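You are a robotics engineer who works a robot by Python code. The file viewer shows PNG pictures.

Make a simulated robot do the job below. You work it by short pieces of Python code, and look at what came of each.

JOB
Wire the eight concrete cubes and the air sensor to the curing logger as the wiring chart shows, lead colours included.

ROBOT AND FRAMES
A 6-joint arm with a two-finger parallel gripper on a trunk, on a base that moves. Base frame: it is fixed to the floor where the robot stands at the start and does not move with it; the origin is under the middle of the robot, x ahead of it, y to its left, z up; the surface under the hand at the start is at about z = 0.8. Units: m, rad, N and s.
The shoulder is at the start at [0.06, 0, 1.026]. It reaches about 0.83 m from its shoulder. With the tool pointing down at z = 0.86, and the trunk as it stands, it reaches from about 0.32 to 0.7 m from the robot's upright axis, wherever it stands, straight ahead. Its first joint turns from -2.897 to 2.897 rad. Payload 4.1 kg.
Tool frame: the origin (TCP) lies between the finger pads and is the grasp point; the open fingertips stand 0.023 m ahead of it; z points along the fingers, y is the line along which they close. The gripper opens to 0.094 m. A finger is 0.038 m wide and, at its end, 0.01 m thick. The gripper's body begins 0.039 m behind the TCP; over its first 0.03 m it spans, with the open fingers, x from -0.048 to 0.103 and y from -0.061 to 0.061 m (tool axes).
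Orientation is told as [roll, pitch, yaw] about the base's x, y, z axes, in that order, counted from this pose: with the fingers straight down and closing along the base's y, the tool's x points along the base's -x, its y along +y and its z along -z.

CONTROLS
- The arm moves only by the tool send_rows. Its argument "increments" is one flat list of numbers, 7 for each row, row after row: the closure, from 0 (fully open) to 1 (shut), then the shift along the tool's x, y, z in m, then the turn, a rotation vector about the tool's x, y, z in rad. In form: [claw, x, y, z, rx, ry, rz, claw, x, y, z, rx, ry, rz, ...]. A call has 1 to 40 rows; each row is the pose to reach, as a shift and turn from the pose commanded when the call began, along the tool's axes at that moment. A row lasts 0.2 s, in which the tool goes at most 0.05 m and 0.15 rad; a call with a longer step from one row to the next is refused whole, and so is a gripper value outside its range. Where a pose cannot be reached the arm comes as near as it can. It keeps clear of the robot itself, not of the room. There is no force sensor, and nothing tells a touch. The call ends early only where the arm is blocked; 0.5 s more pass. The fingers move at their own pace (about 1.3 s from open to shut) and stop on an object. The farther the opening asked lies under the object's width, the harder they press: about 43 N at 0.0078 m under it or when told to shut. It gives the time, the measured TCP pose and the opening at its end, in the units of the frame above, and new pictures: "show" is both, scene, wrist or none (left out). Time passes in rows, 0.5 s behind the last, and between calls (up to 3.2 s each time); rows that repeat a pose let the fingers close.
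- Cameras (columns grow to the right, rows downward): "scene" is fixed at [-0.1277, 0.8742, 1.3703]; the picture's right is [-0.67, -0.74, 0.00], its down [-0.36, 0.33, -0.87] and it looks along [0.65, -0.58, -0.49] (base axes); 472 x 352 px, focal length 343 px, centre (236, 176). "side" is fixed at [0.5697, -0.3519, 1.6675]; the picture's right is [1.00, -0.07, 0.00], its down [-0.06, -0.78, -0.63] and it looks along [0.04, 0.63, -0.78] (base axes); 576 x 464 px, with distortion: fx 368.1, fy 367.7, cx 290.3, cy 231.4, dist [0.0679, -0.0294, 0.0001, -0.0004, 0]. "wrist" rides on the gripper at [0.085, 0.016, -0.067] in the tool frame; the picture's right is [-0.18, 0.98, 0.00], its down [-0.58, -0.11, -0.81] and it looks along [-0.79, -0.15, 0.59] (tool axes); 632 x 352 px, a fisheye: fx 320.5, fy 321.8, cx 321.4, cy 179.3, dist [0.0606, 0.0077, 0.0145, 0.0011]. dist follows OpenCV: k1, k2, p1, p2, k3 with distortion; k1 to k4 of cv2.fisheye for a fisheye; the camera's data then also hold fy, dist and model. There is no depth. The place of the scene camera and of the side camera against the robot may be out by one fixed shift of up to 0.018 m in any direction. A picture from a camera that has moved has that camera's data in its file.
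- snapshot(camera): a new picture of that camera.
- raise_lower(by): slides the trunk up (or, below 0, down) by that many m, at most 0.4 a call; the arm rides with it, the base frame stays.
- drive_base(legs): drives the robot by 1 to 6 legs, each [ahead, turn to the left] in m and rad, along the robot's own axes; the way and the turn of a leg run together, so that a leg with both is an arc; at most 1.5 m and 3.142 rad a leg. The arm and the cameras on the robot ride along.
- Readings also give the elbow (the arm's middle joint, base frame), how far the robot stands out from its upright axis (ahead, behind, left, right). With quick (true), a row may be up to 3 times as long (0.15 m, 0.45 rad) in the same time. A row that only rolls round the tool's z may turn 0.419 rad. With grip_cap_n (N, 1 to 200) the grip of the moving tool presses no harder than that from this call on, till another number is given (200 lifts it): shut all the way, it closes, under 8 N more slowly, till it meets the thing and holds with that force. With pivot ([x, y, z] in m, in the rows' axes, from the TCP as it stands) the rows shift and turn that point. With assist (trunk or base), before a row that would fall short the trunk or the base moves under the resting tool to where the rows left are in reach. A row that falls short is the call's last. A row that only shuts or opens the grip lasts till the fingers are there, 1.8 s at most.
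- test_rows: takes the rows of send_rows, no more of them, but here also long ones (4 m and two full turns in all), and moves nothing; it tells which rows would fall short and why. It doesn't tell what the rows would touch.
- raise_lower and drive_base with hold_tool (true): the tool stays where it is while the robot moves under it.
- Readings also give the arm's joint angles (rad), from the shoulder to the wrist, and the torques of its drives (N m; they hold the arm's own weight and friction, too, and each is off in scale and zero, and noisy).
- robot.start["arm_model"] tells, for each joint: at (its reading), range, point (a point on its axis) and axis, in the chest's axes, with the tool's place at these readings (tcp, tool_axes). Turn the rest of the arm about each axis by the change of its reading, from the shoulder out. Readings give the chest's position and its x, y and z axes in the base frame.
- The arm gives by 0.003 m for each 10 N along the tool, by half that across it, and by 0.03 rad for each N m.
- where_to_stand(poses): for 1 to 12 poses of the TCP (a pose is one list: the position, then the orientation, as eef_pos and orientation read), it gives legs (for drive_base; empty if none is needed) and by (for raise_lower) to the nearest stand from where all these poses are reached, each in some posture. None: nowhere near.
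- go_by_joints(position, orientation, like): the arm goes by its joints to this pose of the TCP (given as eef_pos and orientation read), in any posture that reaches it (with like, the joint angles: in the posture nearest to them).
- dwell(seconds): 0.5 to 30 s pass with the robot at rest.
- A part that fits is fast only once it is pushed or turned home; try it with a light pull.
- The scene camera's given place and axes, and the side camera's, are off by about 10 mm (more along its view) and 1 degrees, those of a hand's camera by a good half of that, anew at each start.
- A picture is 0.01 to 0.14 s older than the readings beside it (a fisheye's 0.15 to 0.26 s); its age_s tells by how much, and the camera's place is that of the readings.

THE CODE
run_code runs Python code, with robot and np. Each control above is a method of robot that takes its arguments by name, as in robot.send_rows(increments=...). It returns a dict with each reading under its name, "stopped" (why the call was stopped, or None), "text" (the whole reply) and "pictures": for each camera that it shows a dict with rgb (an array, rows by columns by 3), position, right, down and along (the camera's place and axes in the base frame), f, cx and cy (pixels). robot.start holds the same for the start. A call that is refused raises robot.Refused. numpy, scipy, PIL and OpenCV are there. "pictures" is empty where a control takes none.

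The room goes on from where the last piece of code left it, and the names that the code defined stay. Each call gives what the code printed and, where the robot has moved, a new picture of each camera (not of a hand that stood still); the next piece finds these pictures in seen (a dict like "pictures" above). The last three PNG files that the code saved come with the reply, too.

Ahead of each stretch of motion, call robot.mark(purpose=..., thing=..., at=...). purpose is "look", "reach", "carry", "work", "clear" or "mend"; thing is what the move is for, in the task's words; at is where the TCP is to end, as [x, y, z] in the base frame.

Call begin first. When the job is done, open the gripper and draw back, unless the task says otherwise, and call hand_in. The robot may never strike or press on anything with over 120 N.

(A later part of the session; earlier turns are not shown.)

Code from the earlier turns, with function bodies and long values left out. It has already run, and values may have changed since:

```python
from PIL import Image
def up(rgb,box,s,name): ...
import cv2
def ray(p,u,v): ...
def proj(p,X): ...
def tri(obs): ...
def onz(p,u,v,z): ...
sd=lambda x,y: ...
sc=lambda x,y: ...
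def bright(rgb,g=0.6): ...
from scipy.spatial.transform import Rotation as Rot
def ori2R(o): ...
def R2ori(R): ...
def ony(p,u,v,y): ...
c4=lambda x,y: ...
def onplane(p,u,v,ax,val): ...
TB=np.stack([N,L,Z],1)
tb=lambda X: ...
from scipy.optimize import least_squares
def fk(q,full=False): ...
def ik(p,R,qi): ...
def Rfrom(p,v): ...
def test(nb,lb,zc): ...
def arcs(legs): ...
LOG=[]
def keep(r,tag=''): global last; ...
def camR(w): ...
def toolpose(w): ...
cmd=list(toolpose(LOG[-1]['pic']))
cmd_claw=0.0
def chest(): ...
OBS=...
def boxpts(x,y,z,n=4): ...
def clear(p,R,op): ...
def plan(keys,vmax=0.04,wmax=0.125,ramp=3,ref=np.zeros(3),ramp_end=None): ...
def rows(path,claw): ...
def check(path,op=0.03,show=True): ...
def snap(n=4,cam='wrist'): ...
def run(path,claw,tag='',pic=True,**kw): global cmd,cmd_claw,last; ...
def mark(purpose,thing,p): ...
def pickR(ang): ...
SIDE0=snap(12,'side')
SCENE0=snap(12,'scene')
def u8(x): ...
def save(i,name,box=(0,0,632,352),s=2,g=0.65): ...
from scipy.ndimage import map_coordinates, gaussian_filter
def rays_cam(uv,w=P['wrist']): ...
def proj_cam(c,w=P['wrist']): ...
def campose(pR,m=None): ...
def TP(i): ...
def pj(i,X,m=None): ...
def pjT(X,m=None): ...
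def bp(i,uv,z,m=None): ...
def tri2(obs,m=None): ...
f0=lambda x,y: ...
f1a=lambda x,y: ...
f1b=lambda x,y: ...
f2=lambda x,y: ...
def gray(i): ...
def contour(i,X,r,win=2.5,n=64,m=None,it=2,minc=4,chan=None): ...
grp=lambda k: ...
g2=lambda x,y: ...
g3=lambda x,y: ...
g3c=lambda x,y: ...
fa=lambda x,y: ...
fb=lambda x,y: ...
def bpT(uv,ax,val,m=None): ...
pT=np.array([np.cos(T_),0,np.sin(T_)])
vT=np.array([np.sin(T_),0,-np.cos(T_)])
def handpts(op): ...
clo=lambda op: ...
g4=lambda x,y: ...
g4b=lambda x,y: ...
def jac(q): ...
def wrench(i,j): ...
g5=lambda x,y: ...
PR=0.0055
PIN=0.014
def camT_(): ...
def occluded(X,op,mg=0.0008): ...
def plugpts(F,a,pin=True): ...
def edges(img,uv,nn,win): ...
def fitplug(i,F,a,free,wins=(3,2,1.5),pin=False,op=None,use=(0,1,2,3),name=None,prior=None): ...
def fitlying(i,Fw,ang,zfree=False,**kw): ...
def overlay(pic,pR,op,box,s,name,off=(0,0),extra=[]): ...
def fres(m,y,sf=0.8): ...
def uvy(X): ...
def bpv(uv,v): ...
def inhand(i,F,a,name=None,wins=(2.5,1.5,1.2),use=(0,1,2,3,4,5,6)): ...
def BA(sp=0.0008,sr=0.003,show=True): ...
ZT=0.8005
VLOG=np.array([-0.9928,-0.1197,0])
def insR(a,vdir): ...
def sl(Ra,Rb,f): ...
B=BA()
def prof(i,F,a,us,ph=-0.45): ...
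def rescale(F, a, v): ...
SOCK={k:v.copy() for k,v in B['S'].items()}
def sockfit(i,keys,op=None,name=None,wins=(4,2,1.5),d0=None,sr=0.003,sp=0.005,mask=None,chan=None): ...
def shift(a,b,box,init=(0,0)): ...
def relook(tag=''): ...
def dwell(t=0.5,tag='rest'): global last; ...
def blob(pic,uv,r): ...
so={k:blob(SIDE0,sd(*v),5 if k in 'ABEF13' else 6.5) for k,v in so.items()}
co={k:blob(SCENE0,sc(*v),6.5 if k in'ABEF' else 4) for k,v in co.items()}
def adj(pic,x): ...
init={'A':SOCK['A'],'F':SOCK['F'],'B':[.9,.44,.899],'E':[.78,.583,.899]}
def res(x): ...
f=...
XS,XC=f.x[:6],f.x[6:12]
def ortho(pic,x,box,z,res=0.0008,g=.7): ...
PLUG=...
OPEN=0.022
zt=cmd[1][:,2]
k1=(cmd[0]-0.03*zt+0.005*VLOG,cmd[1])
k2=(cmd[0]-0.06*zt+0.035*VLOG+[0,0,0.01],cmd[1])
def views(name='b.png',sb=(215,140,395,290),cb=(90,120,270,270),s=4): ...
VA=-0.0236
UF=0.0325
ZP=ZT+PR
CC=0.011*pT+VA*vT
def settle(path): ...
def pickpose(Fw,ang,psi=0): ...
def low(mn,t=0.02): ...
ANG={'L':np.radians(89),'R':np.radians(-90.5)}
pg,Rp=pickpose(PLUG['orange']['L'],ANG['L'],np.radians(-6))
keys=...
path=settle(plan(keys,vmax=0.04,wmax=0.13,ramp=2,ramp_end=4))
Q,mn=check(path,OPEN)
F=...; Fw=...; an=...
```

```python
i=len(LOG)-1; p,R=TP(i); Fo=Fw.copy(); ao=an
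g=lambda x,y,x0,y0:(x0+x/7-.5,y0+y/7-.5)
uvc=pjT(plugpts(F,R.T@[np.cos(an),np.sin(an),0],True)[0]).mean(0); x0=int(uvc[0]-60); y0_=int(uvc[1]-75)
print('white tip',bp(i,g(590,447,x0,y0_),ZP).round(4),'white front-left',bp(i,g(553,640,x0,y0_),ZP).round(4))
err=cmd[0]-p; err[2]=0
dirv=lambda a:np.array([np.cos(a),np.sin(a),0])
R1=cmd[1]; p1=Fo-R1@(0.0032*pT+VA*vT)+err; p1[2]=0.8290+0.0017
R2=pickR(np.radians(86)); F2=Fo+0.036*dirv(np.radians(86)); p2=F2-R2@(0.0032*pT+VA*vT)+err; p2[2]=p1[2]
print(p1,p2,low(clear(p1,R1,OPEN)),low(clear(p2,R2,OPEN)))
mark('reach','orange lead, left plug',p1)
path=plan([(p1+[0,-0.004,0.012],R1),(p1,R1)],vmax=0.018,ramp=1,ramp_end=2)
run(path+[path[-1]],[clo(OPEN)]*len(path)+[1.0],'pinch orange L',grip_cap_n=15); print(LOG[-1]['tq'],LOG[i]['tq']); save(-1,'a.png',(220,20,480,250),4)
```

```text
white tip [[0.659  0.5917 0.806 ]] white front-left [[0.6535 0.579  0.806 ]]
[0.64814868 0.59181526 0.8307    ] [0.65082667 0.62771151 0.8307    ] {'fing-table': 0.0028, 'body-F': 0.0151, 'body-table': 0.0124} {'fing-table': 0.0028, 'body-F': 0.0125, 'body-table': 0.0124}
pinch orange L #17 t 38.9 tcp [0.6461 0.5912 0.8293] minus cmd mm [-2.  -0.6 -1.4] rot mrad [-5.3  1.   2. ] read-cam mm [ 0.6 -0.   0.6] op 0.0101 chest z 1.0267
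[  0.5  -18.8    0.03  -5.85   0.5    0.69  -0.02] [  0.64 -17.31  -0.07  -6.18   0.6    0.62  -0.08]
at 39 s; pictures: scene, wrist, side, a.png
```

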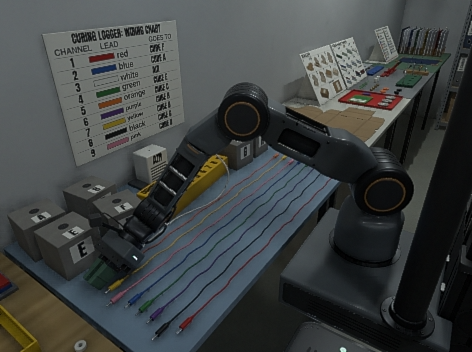

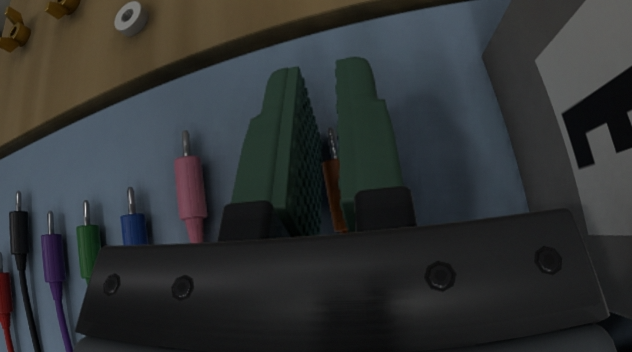

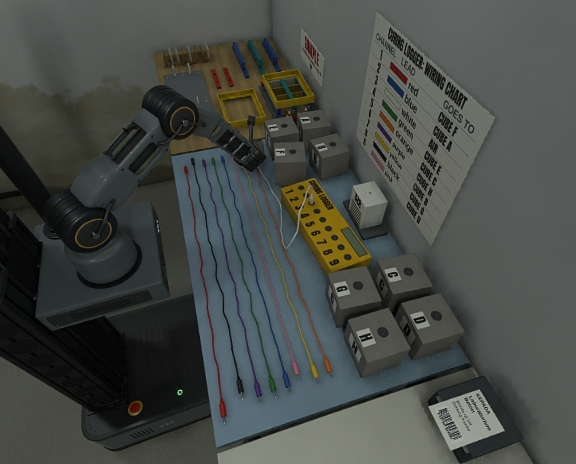

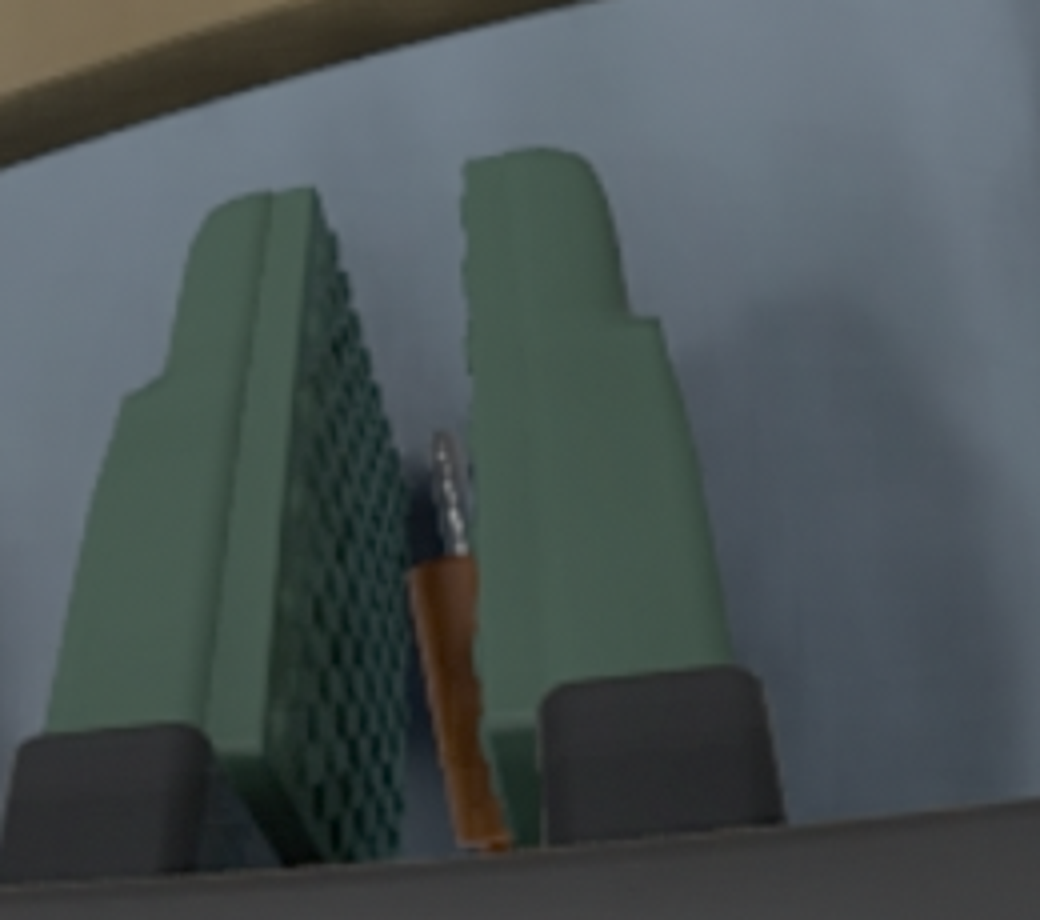

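```python
mark('mend','orange lead, left plug (drawn clear of the white plug)',p2)
pa=plan([(p2,R2)],vmax=0.014,ramp=1,ramp_end=1)
p3=p2-0.029*dirv(np.radians(86)); 
pb=[(p2+(p3-p2)*f,R2) for f in (.3,.7,.97,1)]
run(pa+[pa[-1]]+pb,[1.0]*len(pa)+[clo(0.02)]*(1+len(pb)),'drawn orange L'); print(LOG[-1]['tq'])
Fw,an,F,info=fitlying(-1,F2,np.radians(87),False,wins=(6,3,1.5),name='a.png'); print(Fw.round(4),np.degrees(an),uvy(F)*1e3,info)
```

```text
drawn orange L #18 t 41.4 tcp [0.6463 0.5982 0.8298] minus cmd mm [-2.5 -0.6 -0.9] rot mrad [-2.2  2.8 -4.3] read-cam mm [ 0.2 -2.1  0.2] op 0.0203 chest z 1.0267
[  0.73 -18.75  -0.03  -6.07   0.47   0.64   0.04]
[0.6489 0.6288 0.806 ] 89.61303801534825 [[ 30.79010144 -23.76562067   0.38237267]] {0: (6, 0.59), 1: (22, -0.27), 2: (16, -0.02), 3: (11, 0.44)}
at 41 s; pictures: scene, wrist, side, a.png
```

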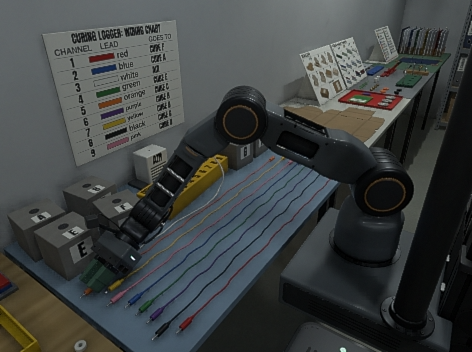

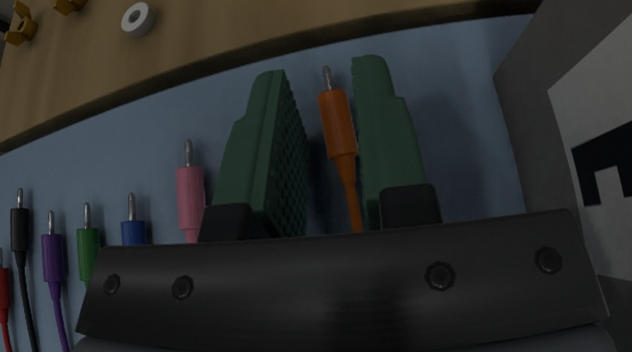

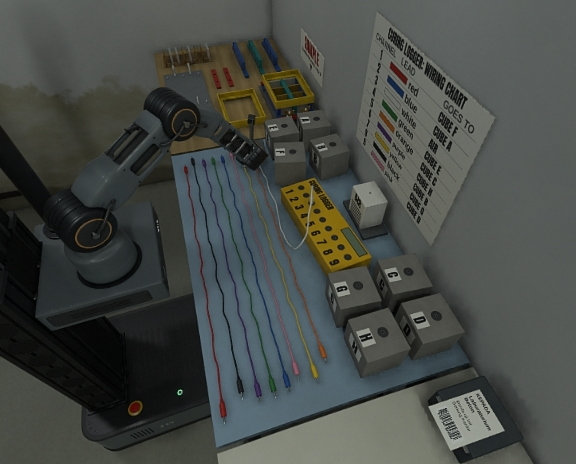

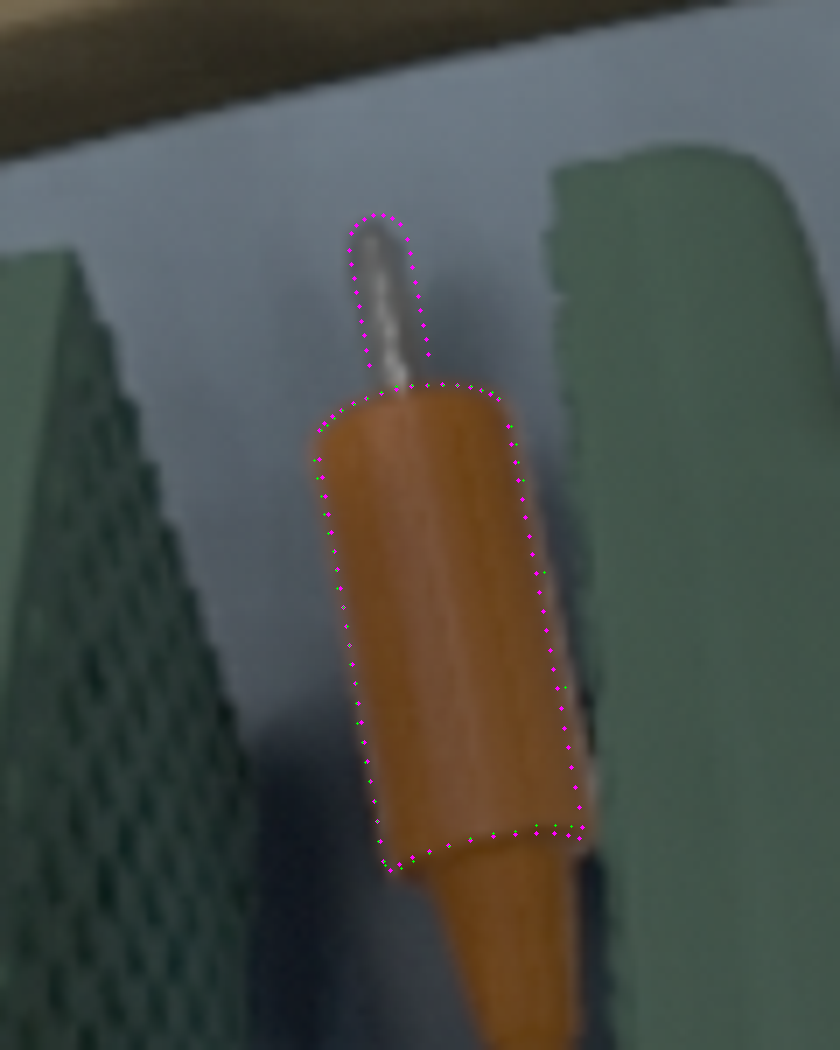

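```python
ZC=0.8283
def gripat(Fw,an,i,psi=0,vmax=0.014,tag='grip',zc=None):
    p,R=TP(i); pg,Rg=pickpose(Fw,an,psi); dR=Rot.from_matrix(Rg@R.T).as_rotvec()[2]
    Rn=Rot.from_rotvec([0,0,dR]).as_matrix()@cmd[1]; X=pg+Rg@CC; pn=cmd[0]+cmd[1]@CC+(X-(p+R@CC))-Rn@CC; pn[2]=ZC if zc is None else zc
    keys=[(pn,Rn)] if cmd[0][2]-pn[2]<0.012 else [(pn+[0,0,0.012],Rn),(pn,Rn)]
    path=plan(keys,vmax=vmax,ramp=1,ramp_end=2); c=cmd_claw
    run(path+[path[-1]],[c]*len(path)+[1.0],tag,grip_cap_n=200); print('tq',LOG[-1]['tq'],'before',LOG[i]['tq'])
mark('reach','orange lead, left plug',cmd[0]-[0,0.002,0.002])
gripat(Fw,an,-1+len(LOG),np.radians(-1.5),tag='grip orange L')
PF,PA=inhand(-1,UF*pT+VA*vT,pT,'a.png',wins=(4,2,1.2)); views();
```

```text
grip orange L #19 t 42.3 tcp [0.6504 0.5961 0.83  ] minus cmd mm [-0.5 -0.8  1.7] rot mrad [-0.8  0.7 -0.4] read-cam mm [-0.9 -0.9  0.7] op 0.01 chest z 1.0268
tq [  0.71 -16.62  -0.16  -4.69   0.22   0.17   0.02] before [  0.73 -18.75  -0.03  -6.07   0.47   0.64   0.04]
plug front u,v,y [ 32.11 -23.6   -0.51] skew deg 0.23 tip [ 46.11 -23.6   -0.45] {1: (8, -0.14), 2: (10, 0.18), 3: (2, -0.6), 4: (7, -0.59), 5: (9, 0.13), 6: (7, -0.69)}
at 42 s; pictures: scene, wrist, side, a.png, b.png
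```

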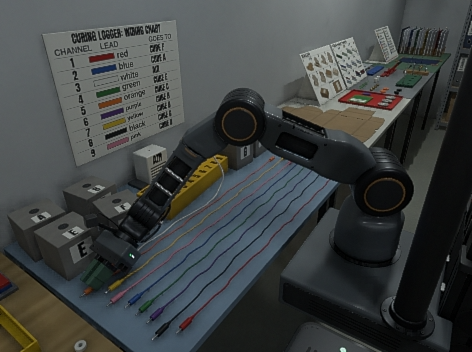

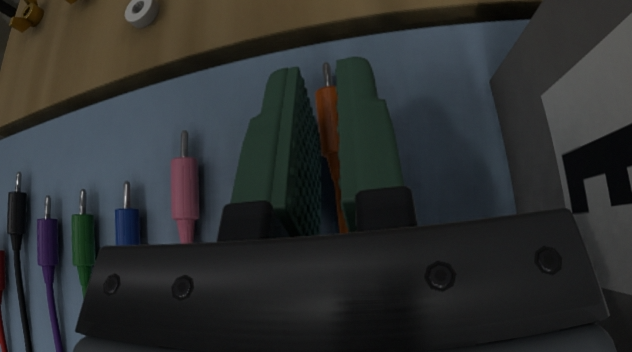

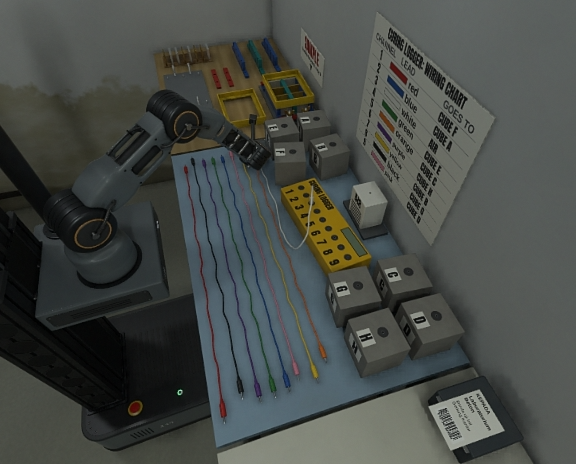

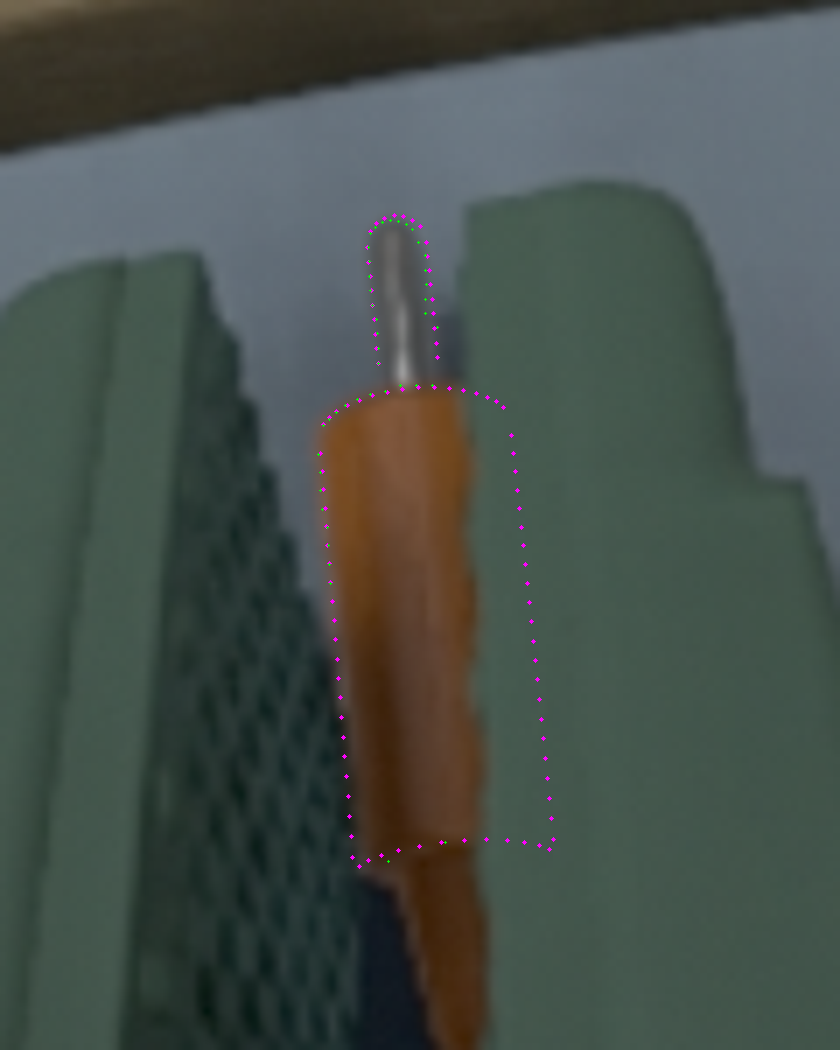

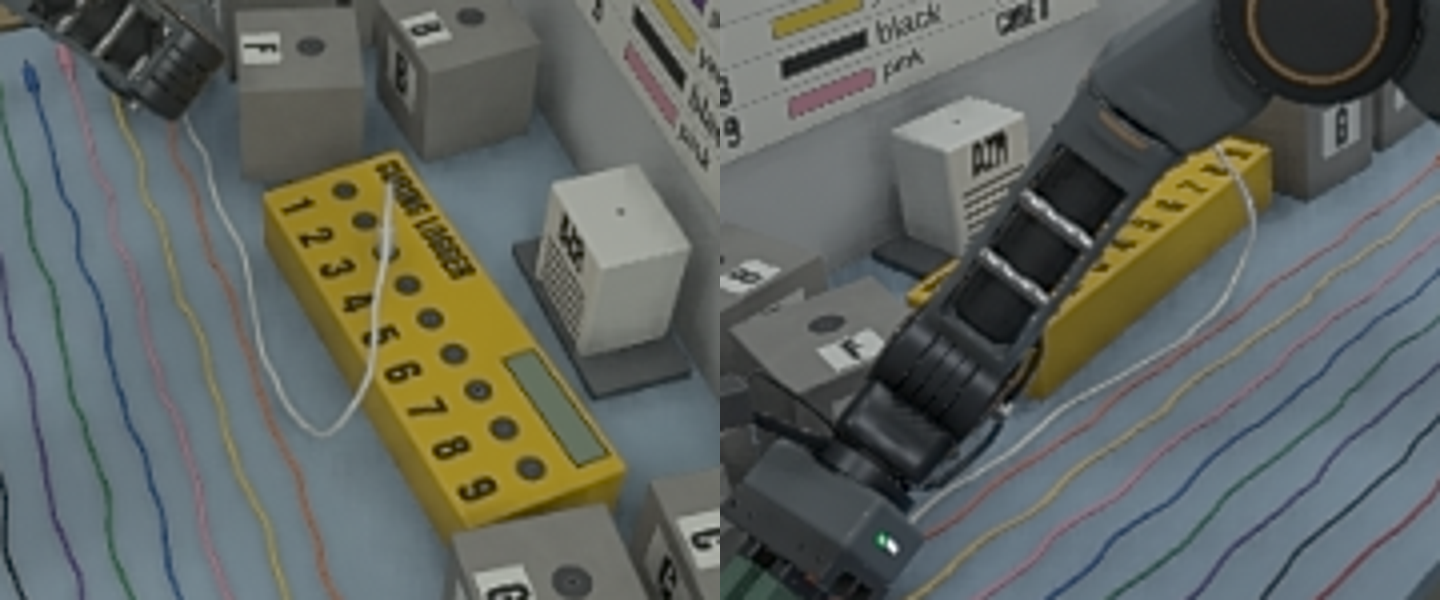

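```python
def carrykeys(k,sgn,lift=0.10,nfront=0.62,hover=0.011,zc=0.97,vdir=None,zin=0.03,side=0.0):
    Ri=insR(PA,VLOG if vdir is None else vdir); tipT=PF+PIN*PA; ph=SOCK[k]+[0,0,hover]-Ri@tipT; p0,R0_=cmd
    n0=min(p0[0],nfront+0.02)
    keys=[(p0+[(n0-p0[0])*.3,0,lift*.45],sl(R0_,Ri,.02)),(np.array([n0,p0[1]+sgn*0.015,p0[2]+lift]),sl(R0_,Ri,.15)),
          (np.array([0.5*(n0+nfront),0.5*(p0[1]+ph[1]),zc]),sl(R0_,Ri,.68)),(np.array([nfront,ph[1]-0.014+side,ph[2]+zin]),sl(R0_,Ri,.98)),(ph+0.04*VLOG+[0,side*.3,0.006],Ri),(ph,Ri)]
    return keys,ph,Ri
def look_socket(k,keys=None,name='a.png',i=-1,**kw):
    global PF,PA
    i=i%len(LOG)
    if keys is None: keys=[k]+[str(j) for j in range(1,10) if 0<abs(j-int(k))<=3 and str(j) not in FULL] if k.isdigit() else [k]
    PF,PA=inhand(i,PF,PA); p,R=sockfit(i,keys,name=name,**kw); off=SOCK[k]-p-R@(PF+PIN*PA)
    print('socket-tip',(off*1e3).round(2),'socket-front z %.2f'%((SOCK[k]-p-R@PF)[2]*1e3),'pose-cmd',((p-LOG[i]['cmd'][0])*1e3).round(2),'axis',(R@PA).round(3),'tq',LOG[i]['tq']); return off
FULL=['3']
keys,ph,Ri=carrykeys('5',-1)
path=settle(plan(keys,vmax=0.035,wmax=0.125,ramp=2,ramp_end=5)); Q,mn=check(path,0.011); print(robot.test_rows(increments=rows(path,1))['text'])
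print(np.array([p+R@(PF+PIN*PA) for p,R in path]).round(3)[::2].tolist())
mark('carry','orange lead to channel 5',ph-[0,0,0.025]); run(path,1.0,'hover ch5'); off=look_socket('5',wins=(6,3,1.5)); views();
```

```text
28 rows; ik err 0.0000 max dq [0.08 0.1  0.11 0.15 0.09 0.21] q5 min 0.32 q end [ 0.11  0.58  1.71  0.23  0.4  -0.4 ] {'fing-table': 0.012, 'body-E': 0.0224, 'body-F': -0.0007, 'body-table': 0.0217}
every row is in reach
[[0.651, 0.643, 0.816], [0.644, 0.639, 0.87], [0.637, 0.619, 0.899], [0.633, 0.587, 0.908], [0.633, 0.542, 0.914], [0.633, 0.489, 0.919], [0.636, 0.428, 0.921], [0.638, 0.359, 0.92], [0.639, 0.286, 0.916], [0.64, 0.214, 0.911], [0.649, 0.154, 0.895], [0.711, 0.16, 0.879], [0.751, 0.165, 0.872], [0.768, 0.167, 0.87]]
hover ch5 #20 t 48.2 tcp [0.7448 0.1626 0.916 ] minus cmd mm [ 0.  -2.   0.4] rot mrad [1.8 3.4 0.3] read-cam mm [-0.5 -1.   1.4] op 0.0096 chest z 1.0267
plug front u,v,y [ 32.1  -23.6    0.04] skew deg 1.38 tip [ 46.1  -23.6    0.38] {1: (9, -0.11), 2: (9, 0.27), 3: (3, -0.22), 5: (9, 0.12), 6: (6, -0.34)}
 sockfit #20 d [ 1.7  0.1 -0.7 -3.3 -0.6 -2.1] {'5': (72, 0.1), '2': (72, 0.09), '4': (72, 0.07), '6': (72, 0.11), '7': (72, 0.11), '8': (56, 0.13)}
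socket-tip [ -1.53   1.24 -10.59] socket-front z -24.58 pose-cmd [ 1.75 -1.96 -0.36] axis [-0.005  0.018 -1.   ] tq [  0.97 -15.56  -0.05  -7.41   0.15  -0.55  -0.05]
at 49 s; pictures: scene, wrist, side, a.png, b.png
```

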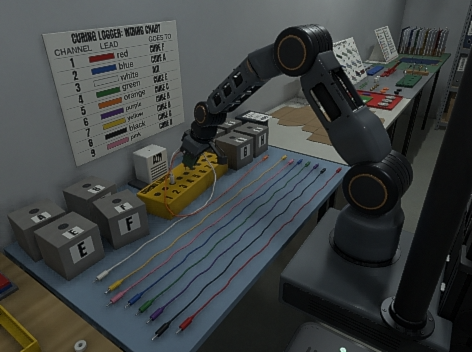

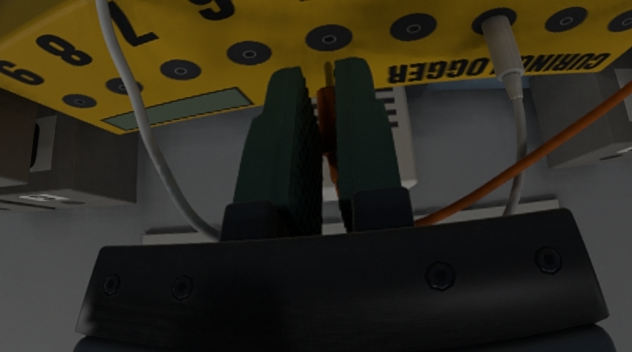

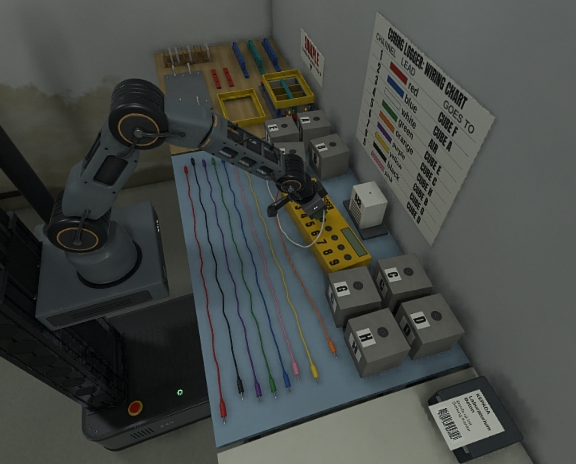

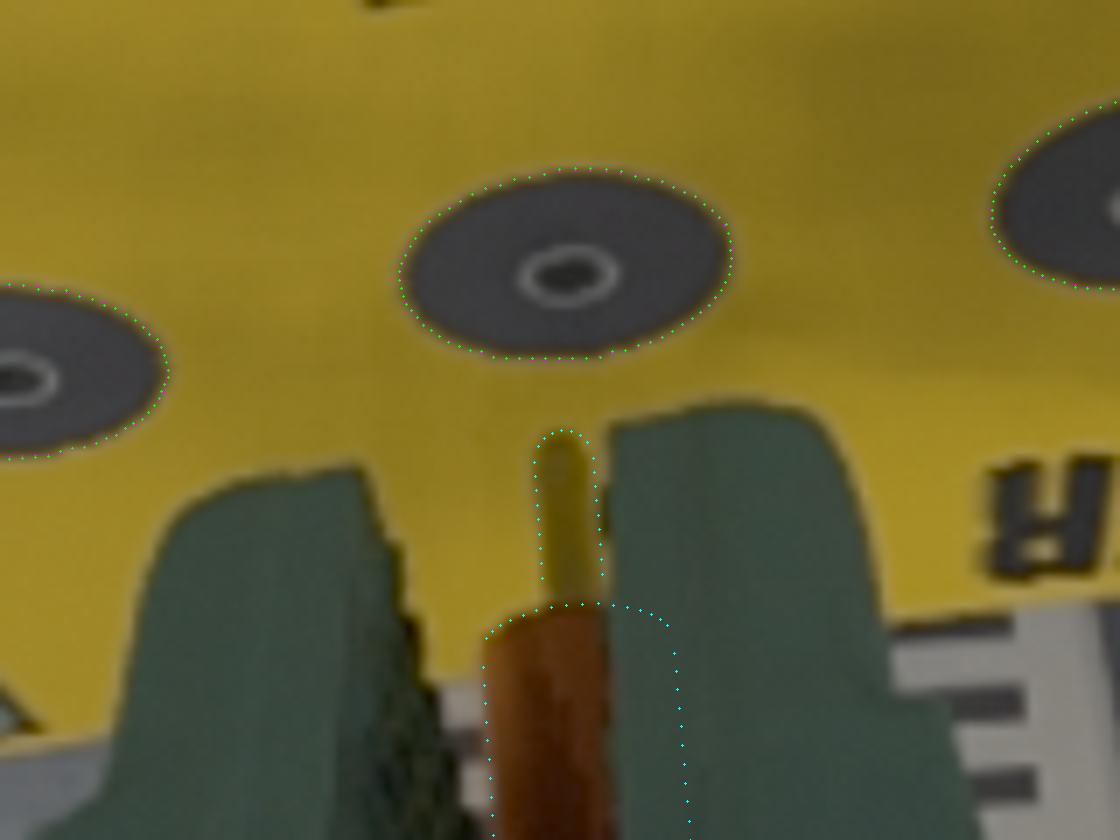

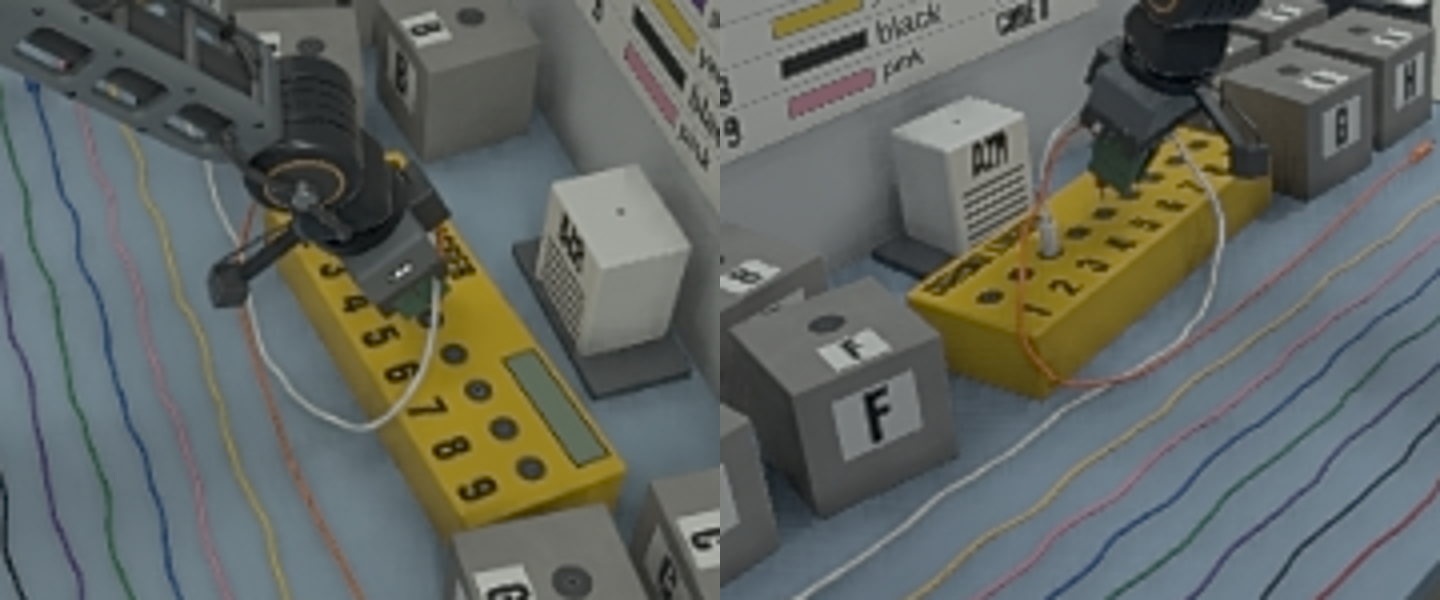

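```python
sdn=snap(8,'side'); scn=snap(8,'scene')
print('cube F shift px',shift(SCENE0,scn,(105,195,145,240)),'E',shift(SCENE0,scn,(45,220,95,270)))
cm={}
for j,(p_,R_) in enumerate(path):
    v=clear(p_,R_,0.011)['body-F']
    if v<0.01: X=handpts(0.011)[1]; W_=X@R_.T+p_; print(j,round(v,4),'tool point',X[np.argmax(W_[:,0]-10*np.maximum(W_[:,2]-.9,0))].round(3))
def enter(k,off,depth=0.0045,**kw):
    t0=cmd[0].copy(); R_=cmd[1]; lat=np.array([off[0],off[1],0]); z=off[2]
    run([(t0+lat*.8+[0,0,z*.35],R_),(t0+lat+[0,0,z*.75],R_),(t0+lat+[0,0,z-depth*.3],R_),(t0+lat+[0,0,z-depth*.9],R_),(t0+lat+[0,0,z-depth],R_)],1.0,'enter '+k)
    return look_socket(k,**kw)
mark('work','orange lead into channel 5',cmd[0]+off-[0,0,0.014])
off=enter('5',off+[0.0005,0,0])
```

```text
cube F shift px [-0.01  0.  ] E [0.   0.01]
0 -0.0007 tool point [-0.025  0.055 -0.177]
enter 5 #21 t 49.8 tcp [0.7426 0.1648 0.9018] minus cmd mm [-1.1 -1.1  1.2] rot mrad [-1.   1.7 -1.8] read-cam mm [ 0.1 -1.1  1.6] op 0.0096 chest z 1.0268
plug front u,v,y [ 32.15 -23.6   -0.04] skew deg 1.11 tip [ 46.14 -23.6    0.23] {1: (9, -0.02), 2: (9, 0.14), 3: (3, -0.22), 5: (8, 0.38)}
 sockfit #21 d [ 2.3 -0.4 -0.4 -1.  -1.1 -0.8] {'5': (21, 0.1), '2': (72, 0.06), '4': (72, 0.1), '6': (58, 0.1), '7': (72, 0.09), '8': (45, 0.07)}
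socket-tip [-0.06 -0.31  3.32] socket-front z -10.68 pose-cmd [ 1.19 -1.45  0.82] axis [-0.002  0.013 -1.   ] tq [ -1.39 -14.53   0.    -6.37   0.36  -0.36  -0.05]
at 50 s; pictures: scene, wrist, side, a.png
```

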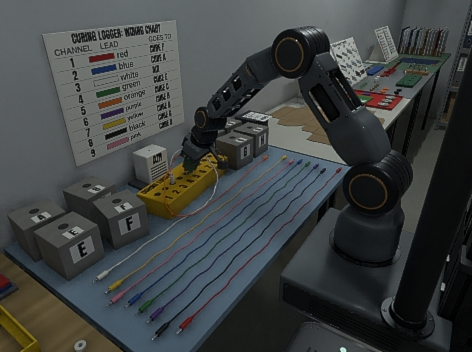

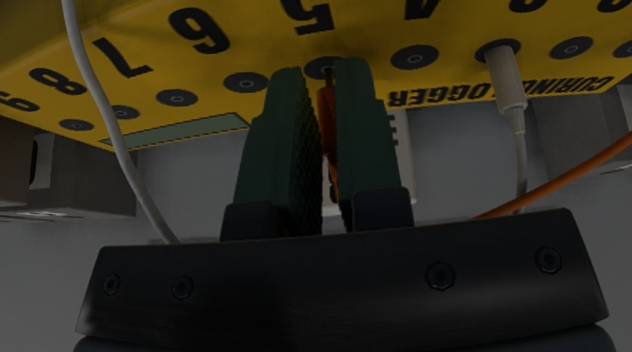

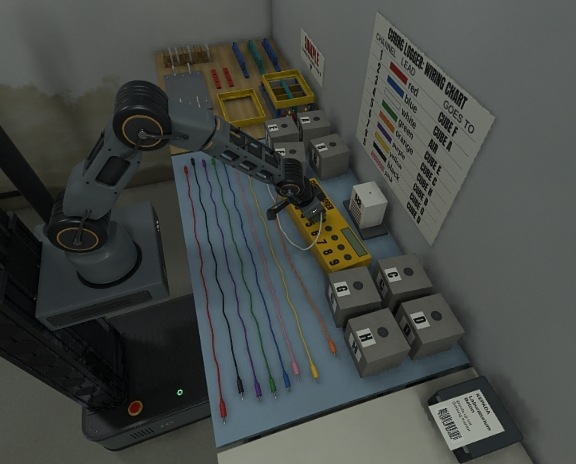

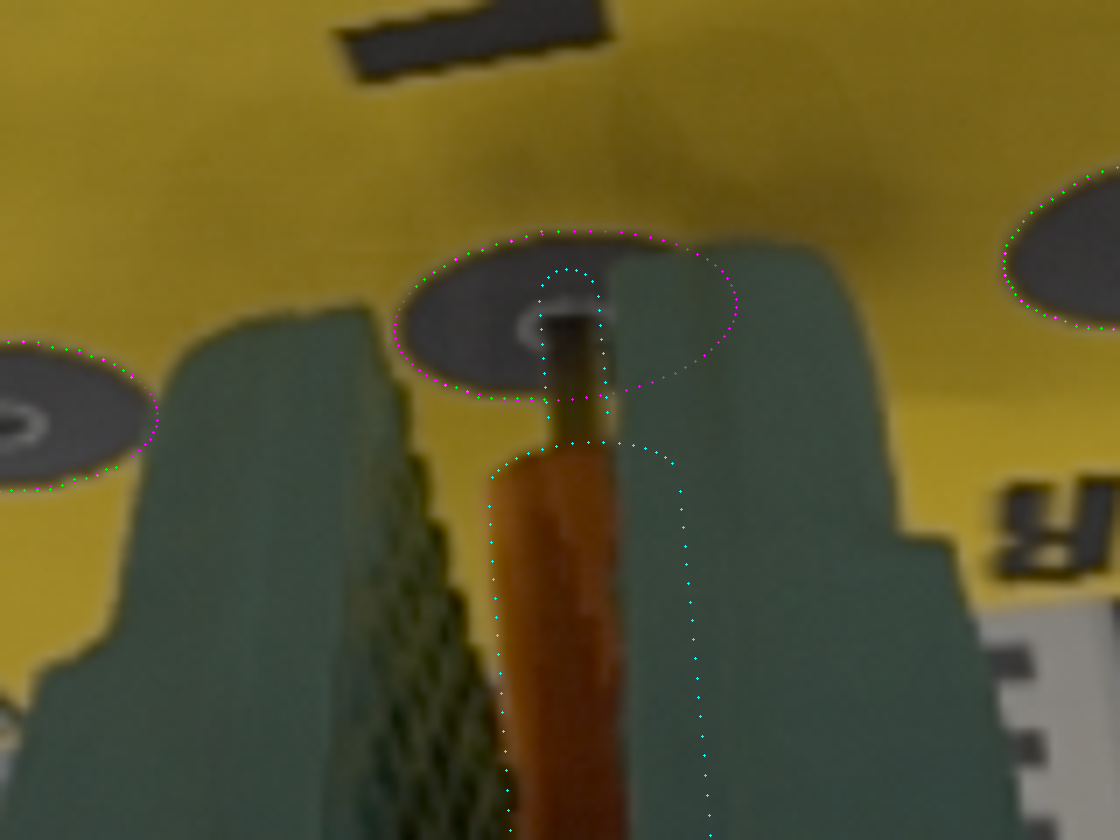

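```python
def home(k,off,push=0.0042,pull=0.0028,ez=None,**kw):
    i=len(LOG)-1; t0=cmd[0].copy(); R_=cmd[1]; ez=LASTE[2] if ez is None else ez
    zs=ez+(off[2]-PIN+0.0003); lat=np.array([off[0],off[1],0])*0.5
    zz=list(np.linspace(0,zs-push,5)[1:])+[zs-push,zs-push*.3,zs+pull*.8,zs+pull]
    run([(t0+lat+[0,0,z],R_) for z in zz],1.0,'home+pull '+k)
    return look_socket(k,**kw)
_ls=look_socket
def look_socket(k,keys=None,name='a.png',i=-1,**kw):
    global PF,PA,LASTE
    i=i%len(LOG)
    if keys is None: keys=[k]+[str(j) for j in range(1,10) if 0<abs(j-int(k))<=3 and str(j) not in FULL] if k.isdigit() else [k]
    PF,PA=inhand(i,PF,PA); p,R=sockfit(i,keys,name=name,**kw); off=SOCK[k]-p-R@(PF+PIN*PA); LASTE=p-LOG[i]['cmd'][0]
    print('socket-tip',(off*1e3).round(2),'socket-front z %.2f'%((SOCK[k]-p-R@PF)[2]*1e3),'pose-cmd',(LASTE*1e3).round(2),'axis',(R@PA).round(3),'tq',LOG[i]['tq']); return off
LASTE=np.array([1.19,-1.45,0.82])*1e-3
off=home('5',off)
```

```text
home+pull 5 #22 t 51.5 tcp [0.7441 0.1649 0.8929] minus cmd mm [ 0.4 -0.8 -0.8] rot mrad [ 0.5  3.  -0.6] read-cam mm [-0.9 -0.6 -0.3] op 0.0096 chest z 1.0265
plug front u,v,y [ 32.14 -23.6   -0.3 ] skew deg -0.88 tip [ 46.14 -23.6   -0.52] {1: (10, -0.03), 2: (9, -0.07), 3: (4, 0.17)}
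 sockfit #22 d [ 0.7 -0.4 -1.5 -2.7 -5.1 -2.9] {'5': (6, 0.14), '2': (72, 0.07), '4': (72, 0.08), '6': (43, 0.11), '7': (72, 0.16), '8': (45, 0.1)}
socket-tip [-0.22  0.41 13.17] socket-front z -0.83 pose-cmd [ 1.17 -1.25 -2.34] axis [ 0.004 -0.021 -1.   ] tq [  0.01 -16.52  -0.15  -7.34   0.12  -0.4    0.  ]
at 52 s; pictures: scene, wrist, side, a.png
```

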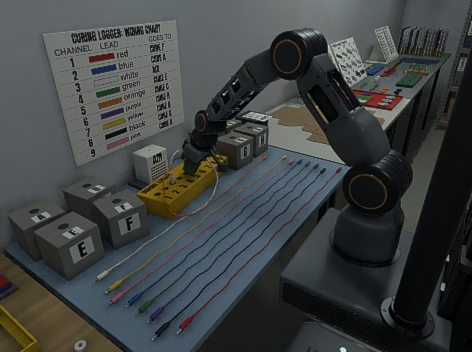

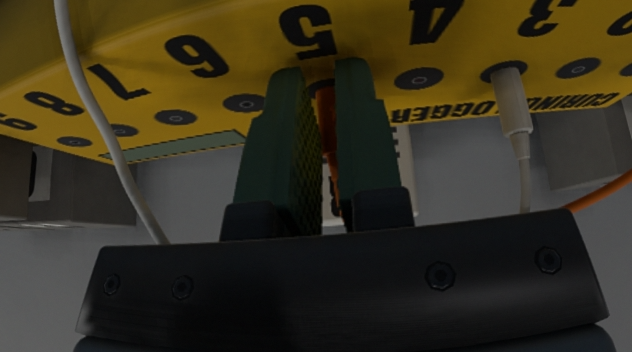

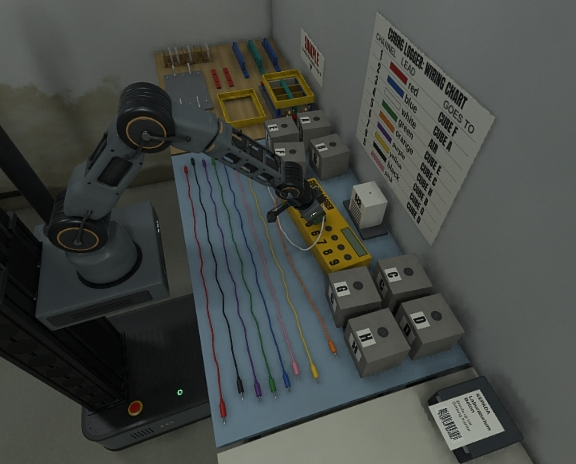

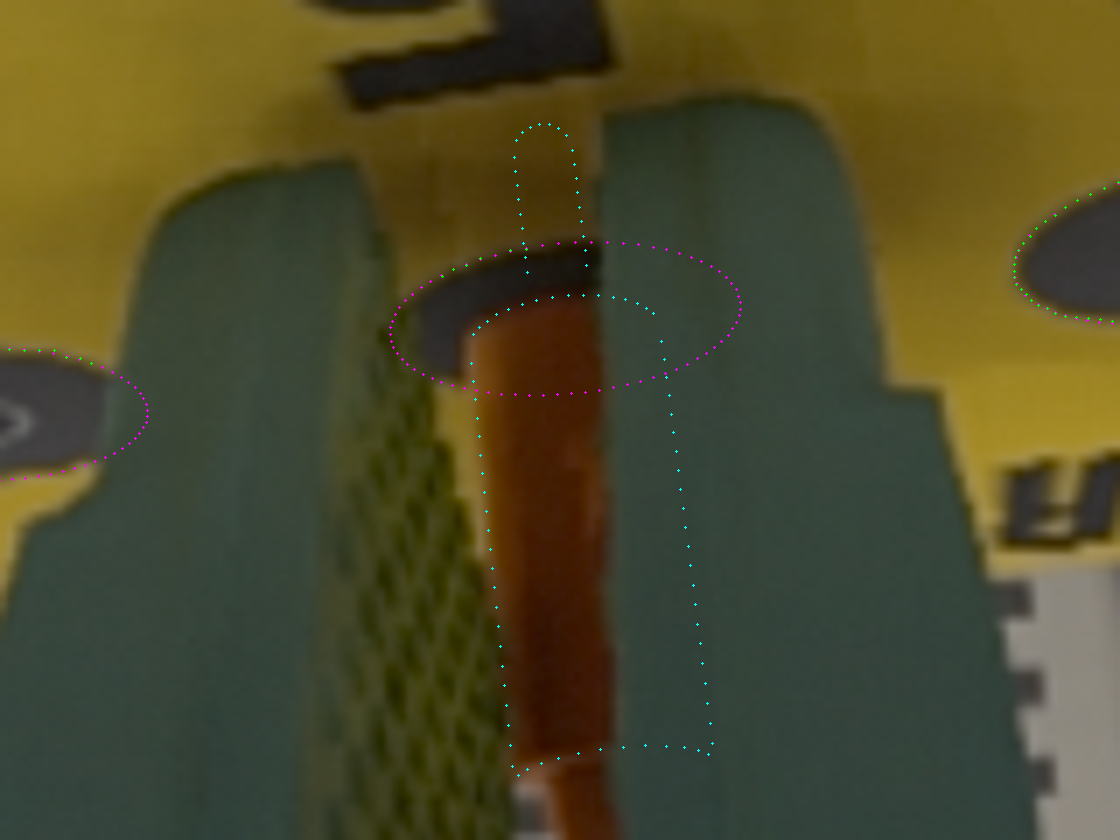

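```python
t0=cmd[0].copy()
run([(t0+[0,0,-z],cmd[1]) for z in (.005,.0095,.010)],1.0,'press ch5'); off=look_socket('5'); print(wrench(20,-1))
```

```text
press ch5 #23 t 52.3 tcp [0.7422 0.1639 0.892 ] minus cmd mm [-1.5 -1.8  8.2] rot mrad [  2.4 -14.2  -2.6] read-cam mm [-0.1 -1.4  0.8] op 0.0096 chest z 1.0259
plug front u,v,y [ 32.18 -23.6   -0.23] skew deg -0.8 tip [ 46.18 -23.6   -0.43] {1: (11, 0.06), 2: (9, 0.07), 3: (5, 0.04)}
 sockfit #23 d [ 2.5  0.4 -1.5 -3.4  4.   1.2] {'5': (2, 0.1), '2': (72, 0.09), '4': (72, 0.11), '6': (42, 0.11), '7': (72, 0.14), '8': (47, 0.2)}
socket-tip [-0.4   0.35 13.93] socket-front z -0.07 pose-cmd [ 0.99 -1.38  6.75] axis [ 0.012 -0.019 -1.   ] tq [-1.02 -8.54 -0.01 -1.86 -0.11  0.52  0.  ]
(array([ 4.3295714 , -5.0705587 , 12.28727999]), array([1.15459684, 0.34391776, 0.68036041]))
at 52 s; pictures: scene, wrist, side, a.png
```

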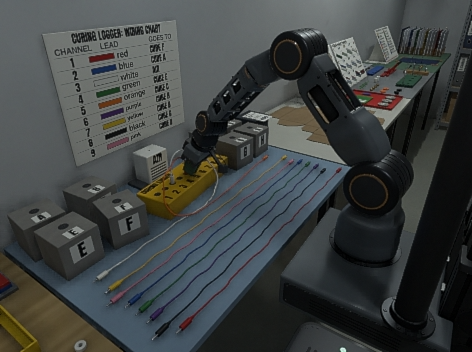

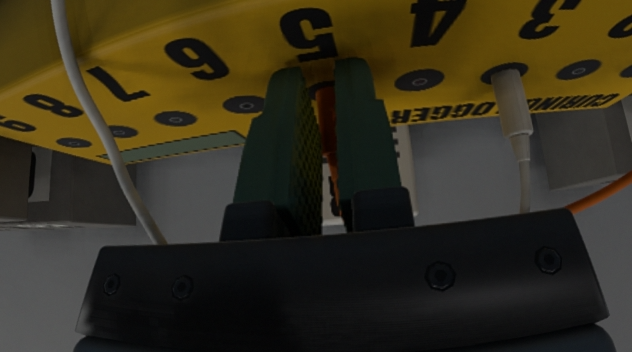

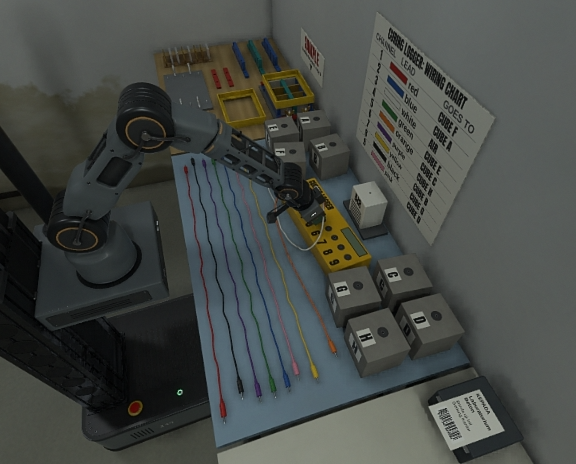

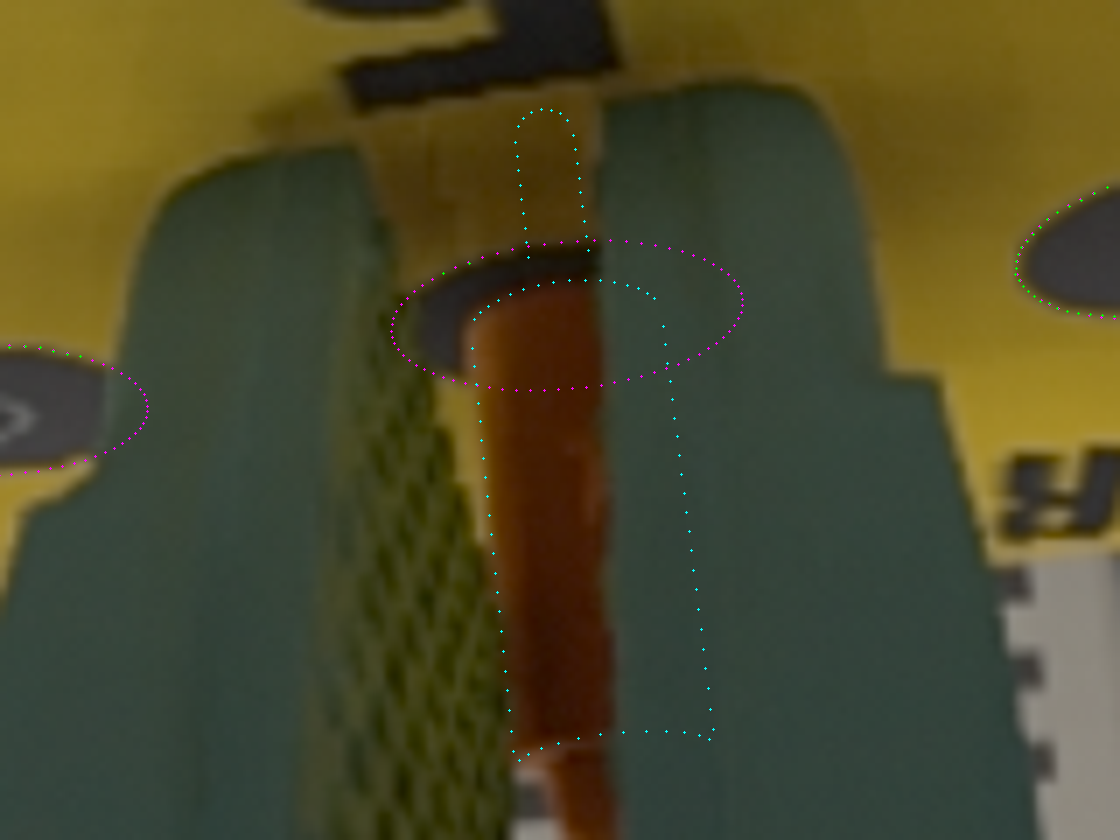

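```python
t0=cmd[0].copy()
run([(t0+[0,0,z],cmd[1]) for z in (.005,.009,.0097,.0097)],1.0,'pull ch5'); off=look_socket('5'); print(wrench(20,-1))
```

```text
pull ch5 #24 t 53.2 tcp [0.7435 0.1633 0.8916] minus cmd mm [-0.2 -2.5 -1.9] rot mrad [ 0.9  4.2 -2.8] read-cam mm [-1.2 -0.7  1.7] op 0.0096 chest z 1.0265
plug front u,v,y [ 32.06 -23.6   -0.09] skew deg 0.12 tip [ 46.06 -23.6   -0.06] {1: (8, 0.03), 2: (9, 0.03), 3: (3, 0.23)}
 sockfit #24 d [ 1.3  1.2 -0.7 -3.6 -1.6 -1.9] {'5': (3, 0.01), '2': (72, 0.08), '4': (72, 0.12), '6': (42, 0.12), '7': (72, 0.13), '8': (45, 0.12)}
socket-tip [ 0.04 -0.01 13.79] socket-front z -0.21 pose-cmd [ 1.17 -1.24 -2.62] axis [-0.002 -0.004 -1.   ] tq [ -0.63 -17.71  -0.03  -7.79   0.15  -0.54  -0.01]
(array([ 3.28179985, -3.82468784, -4.42113298]), array([0.71720101, 0.12428865, 0.40923154]))
at 53 s; pictures: scene, wrist, side, a.png
```

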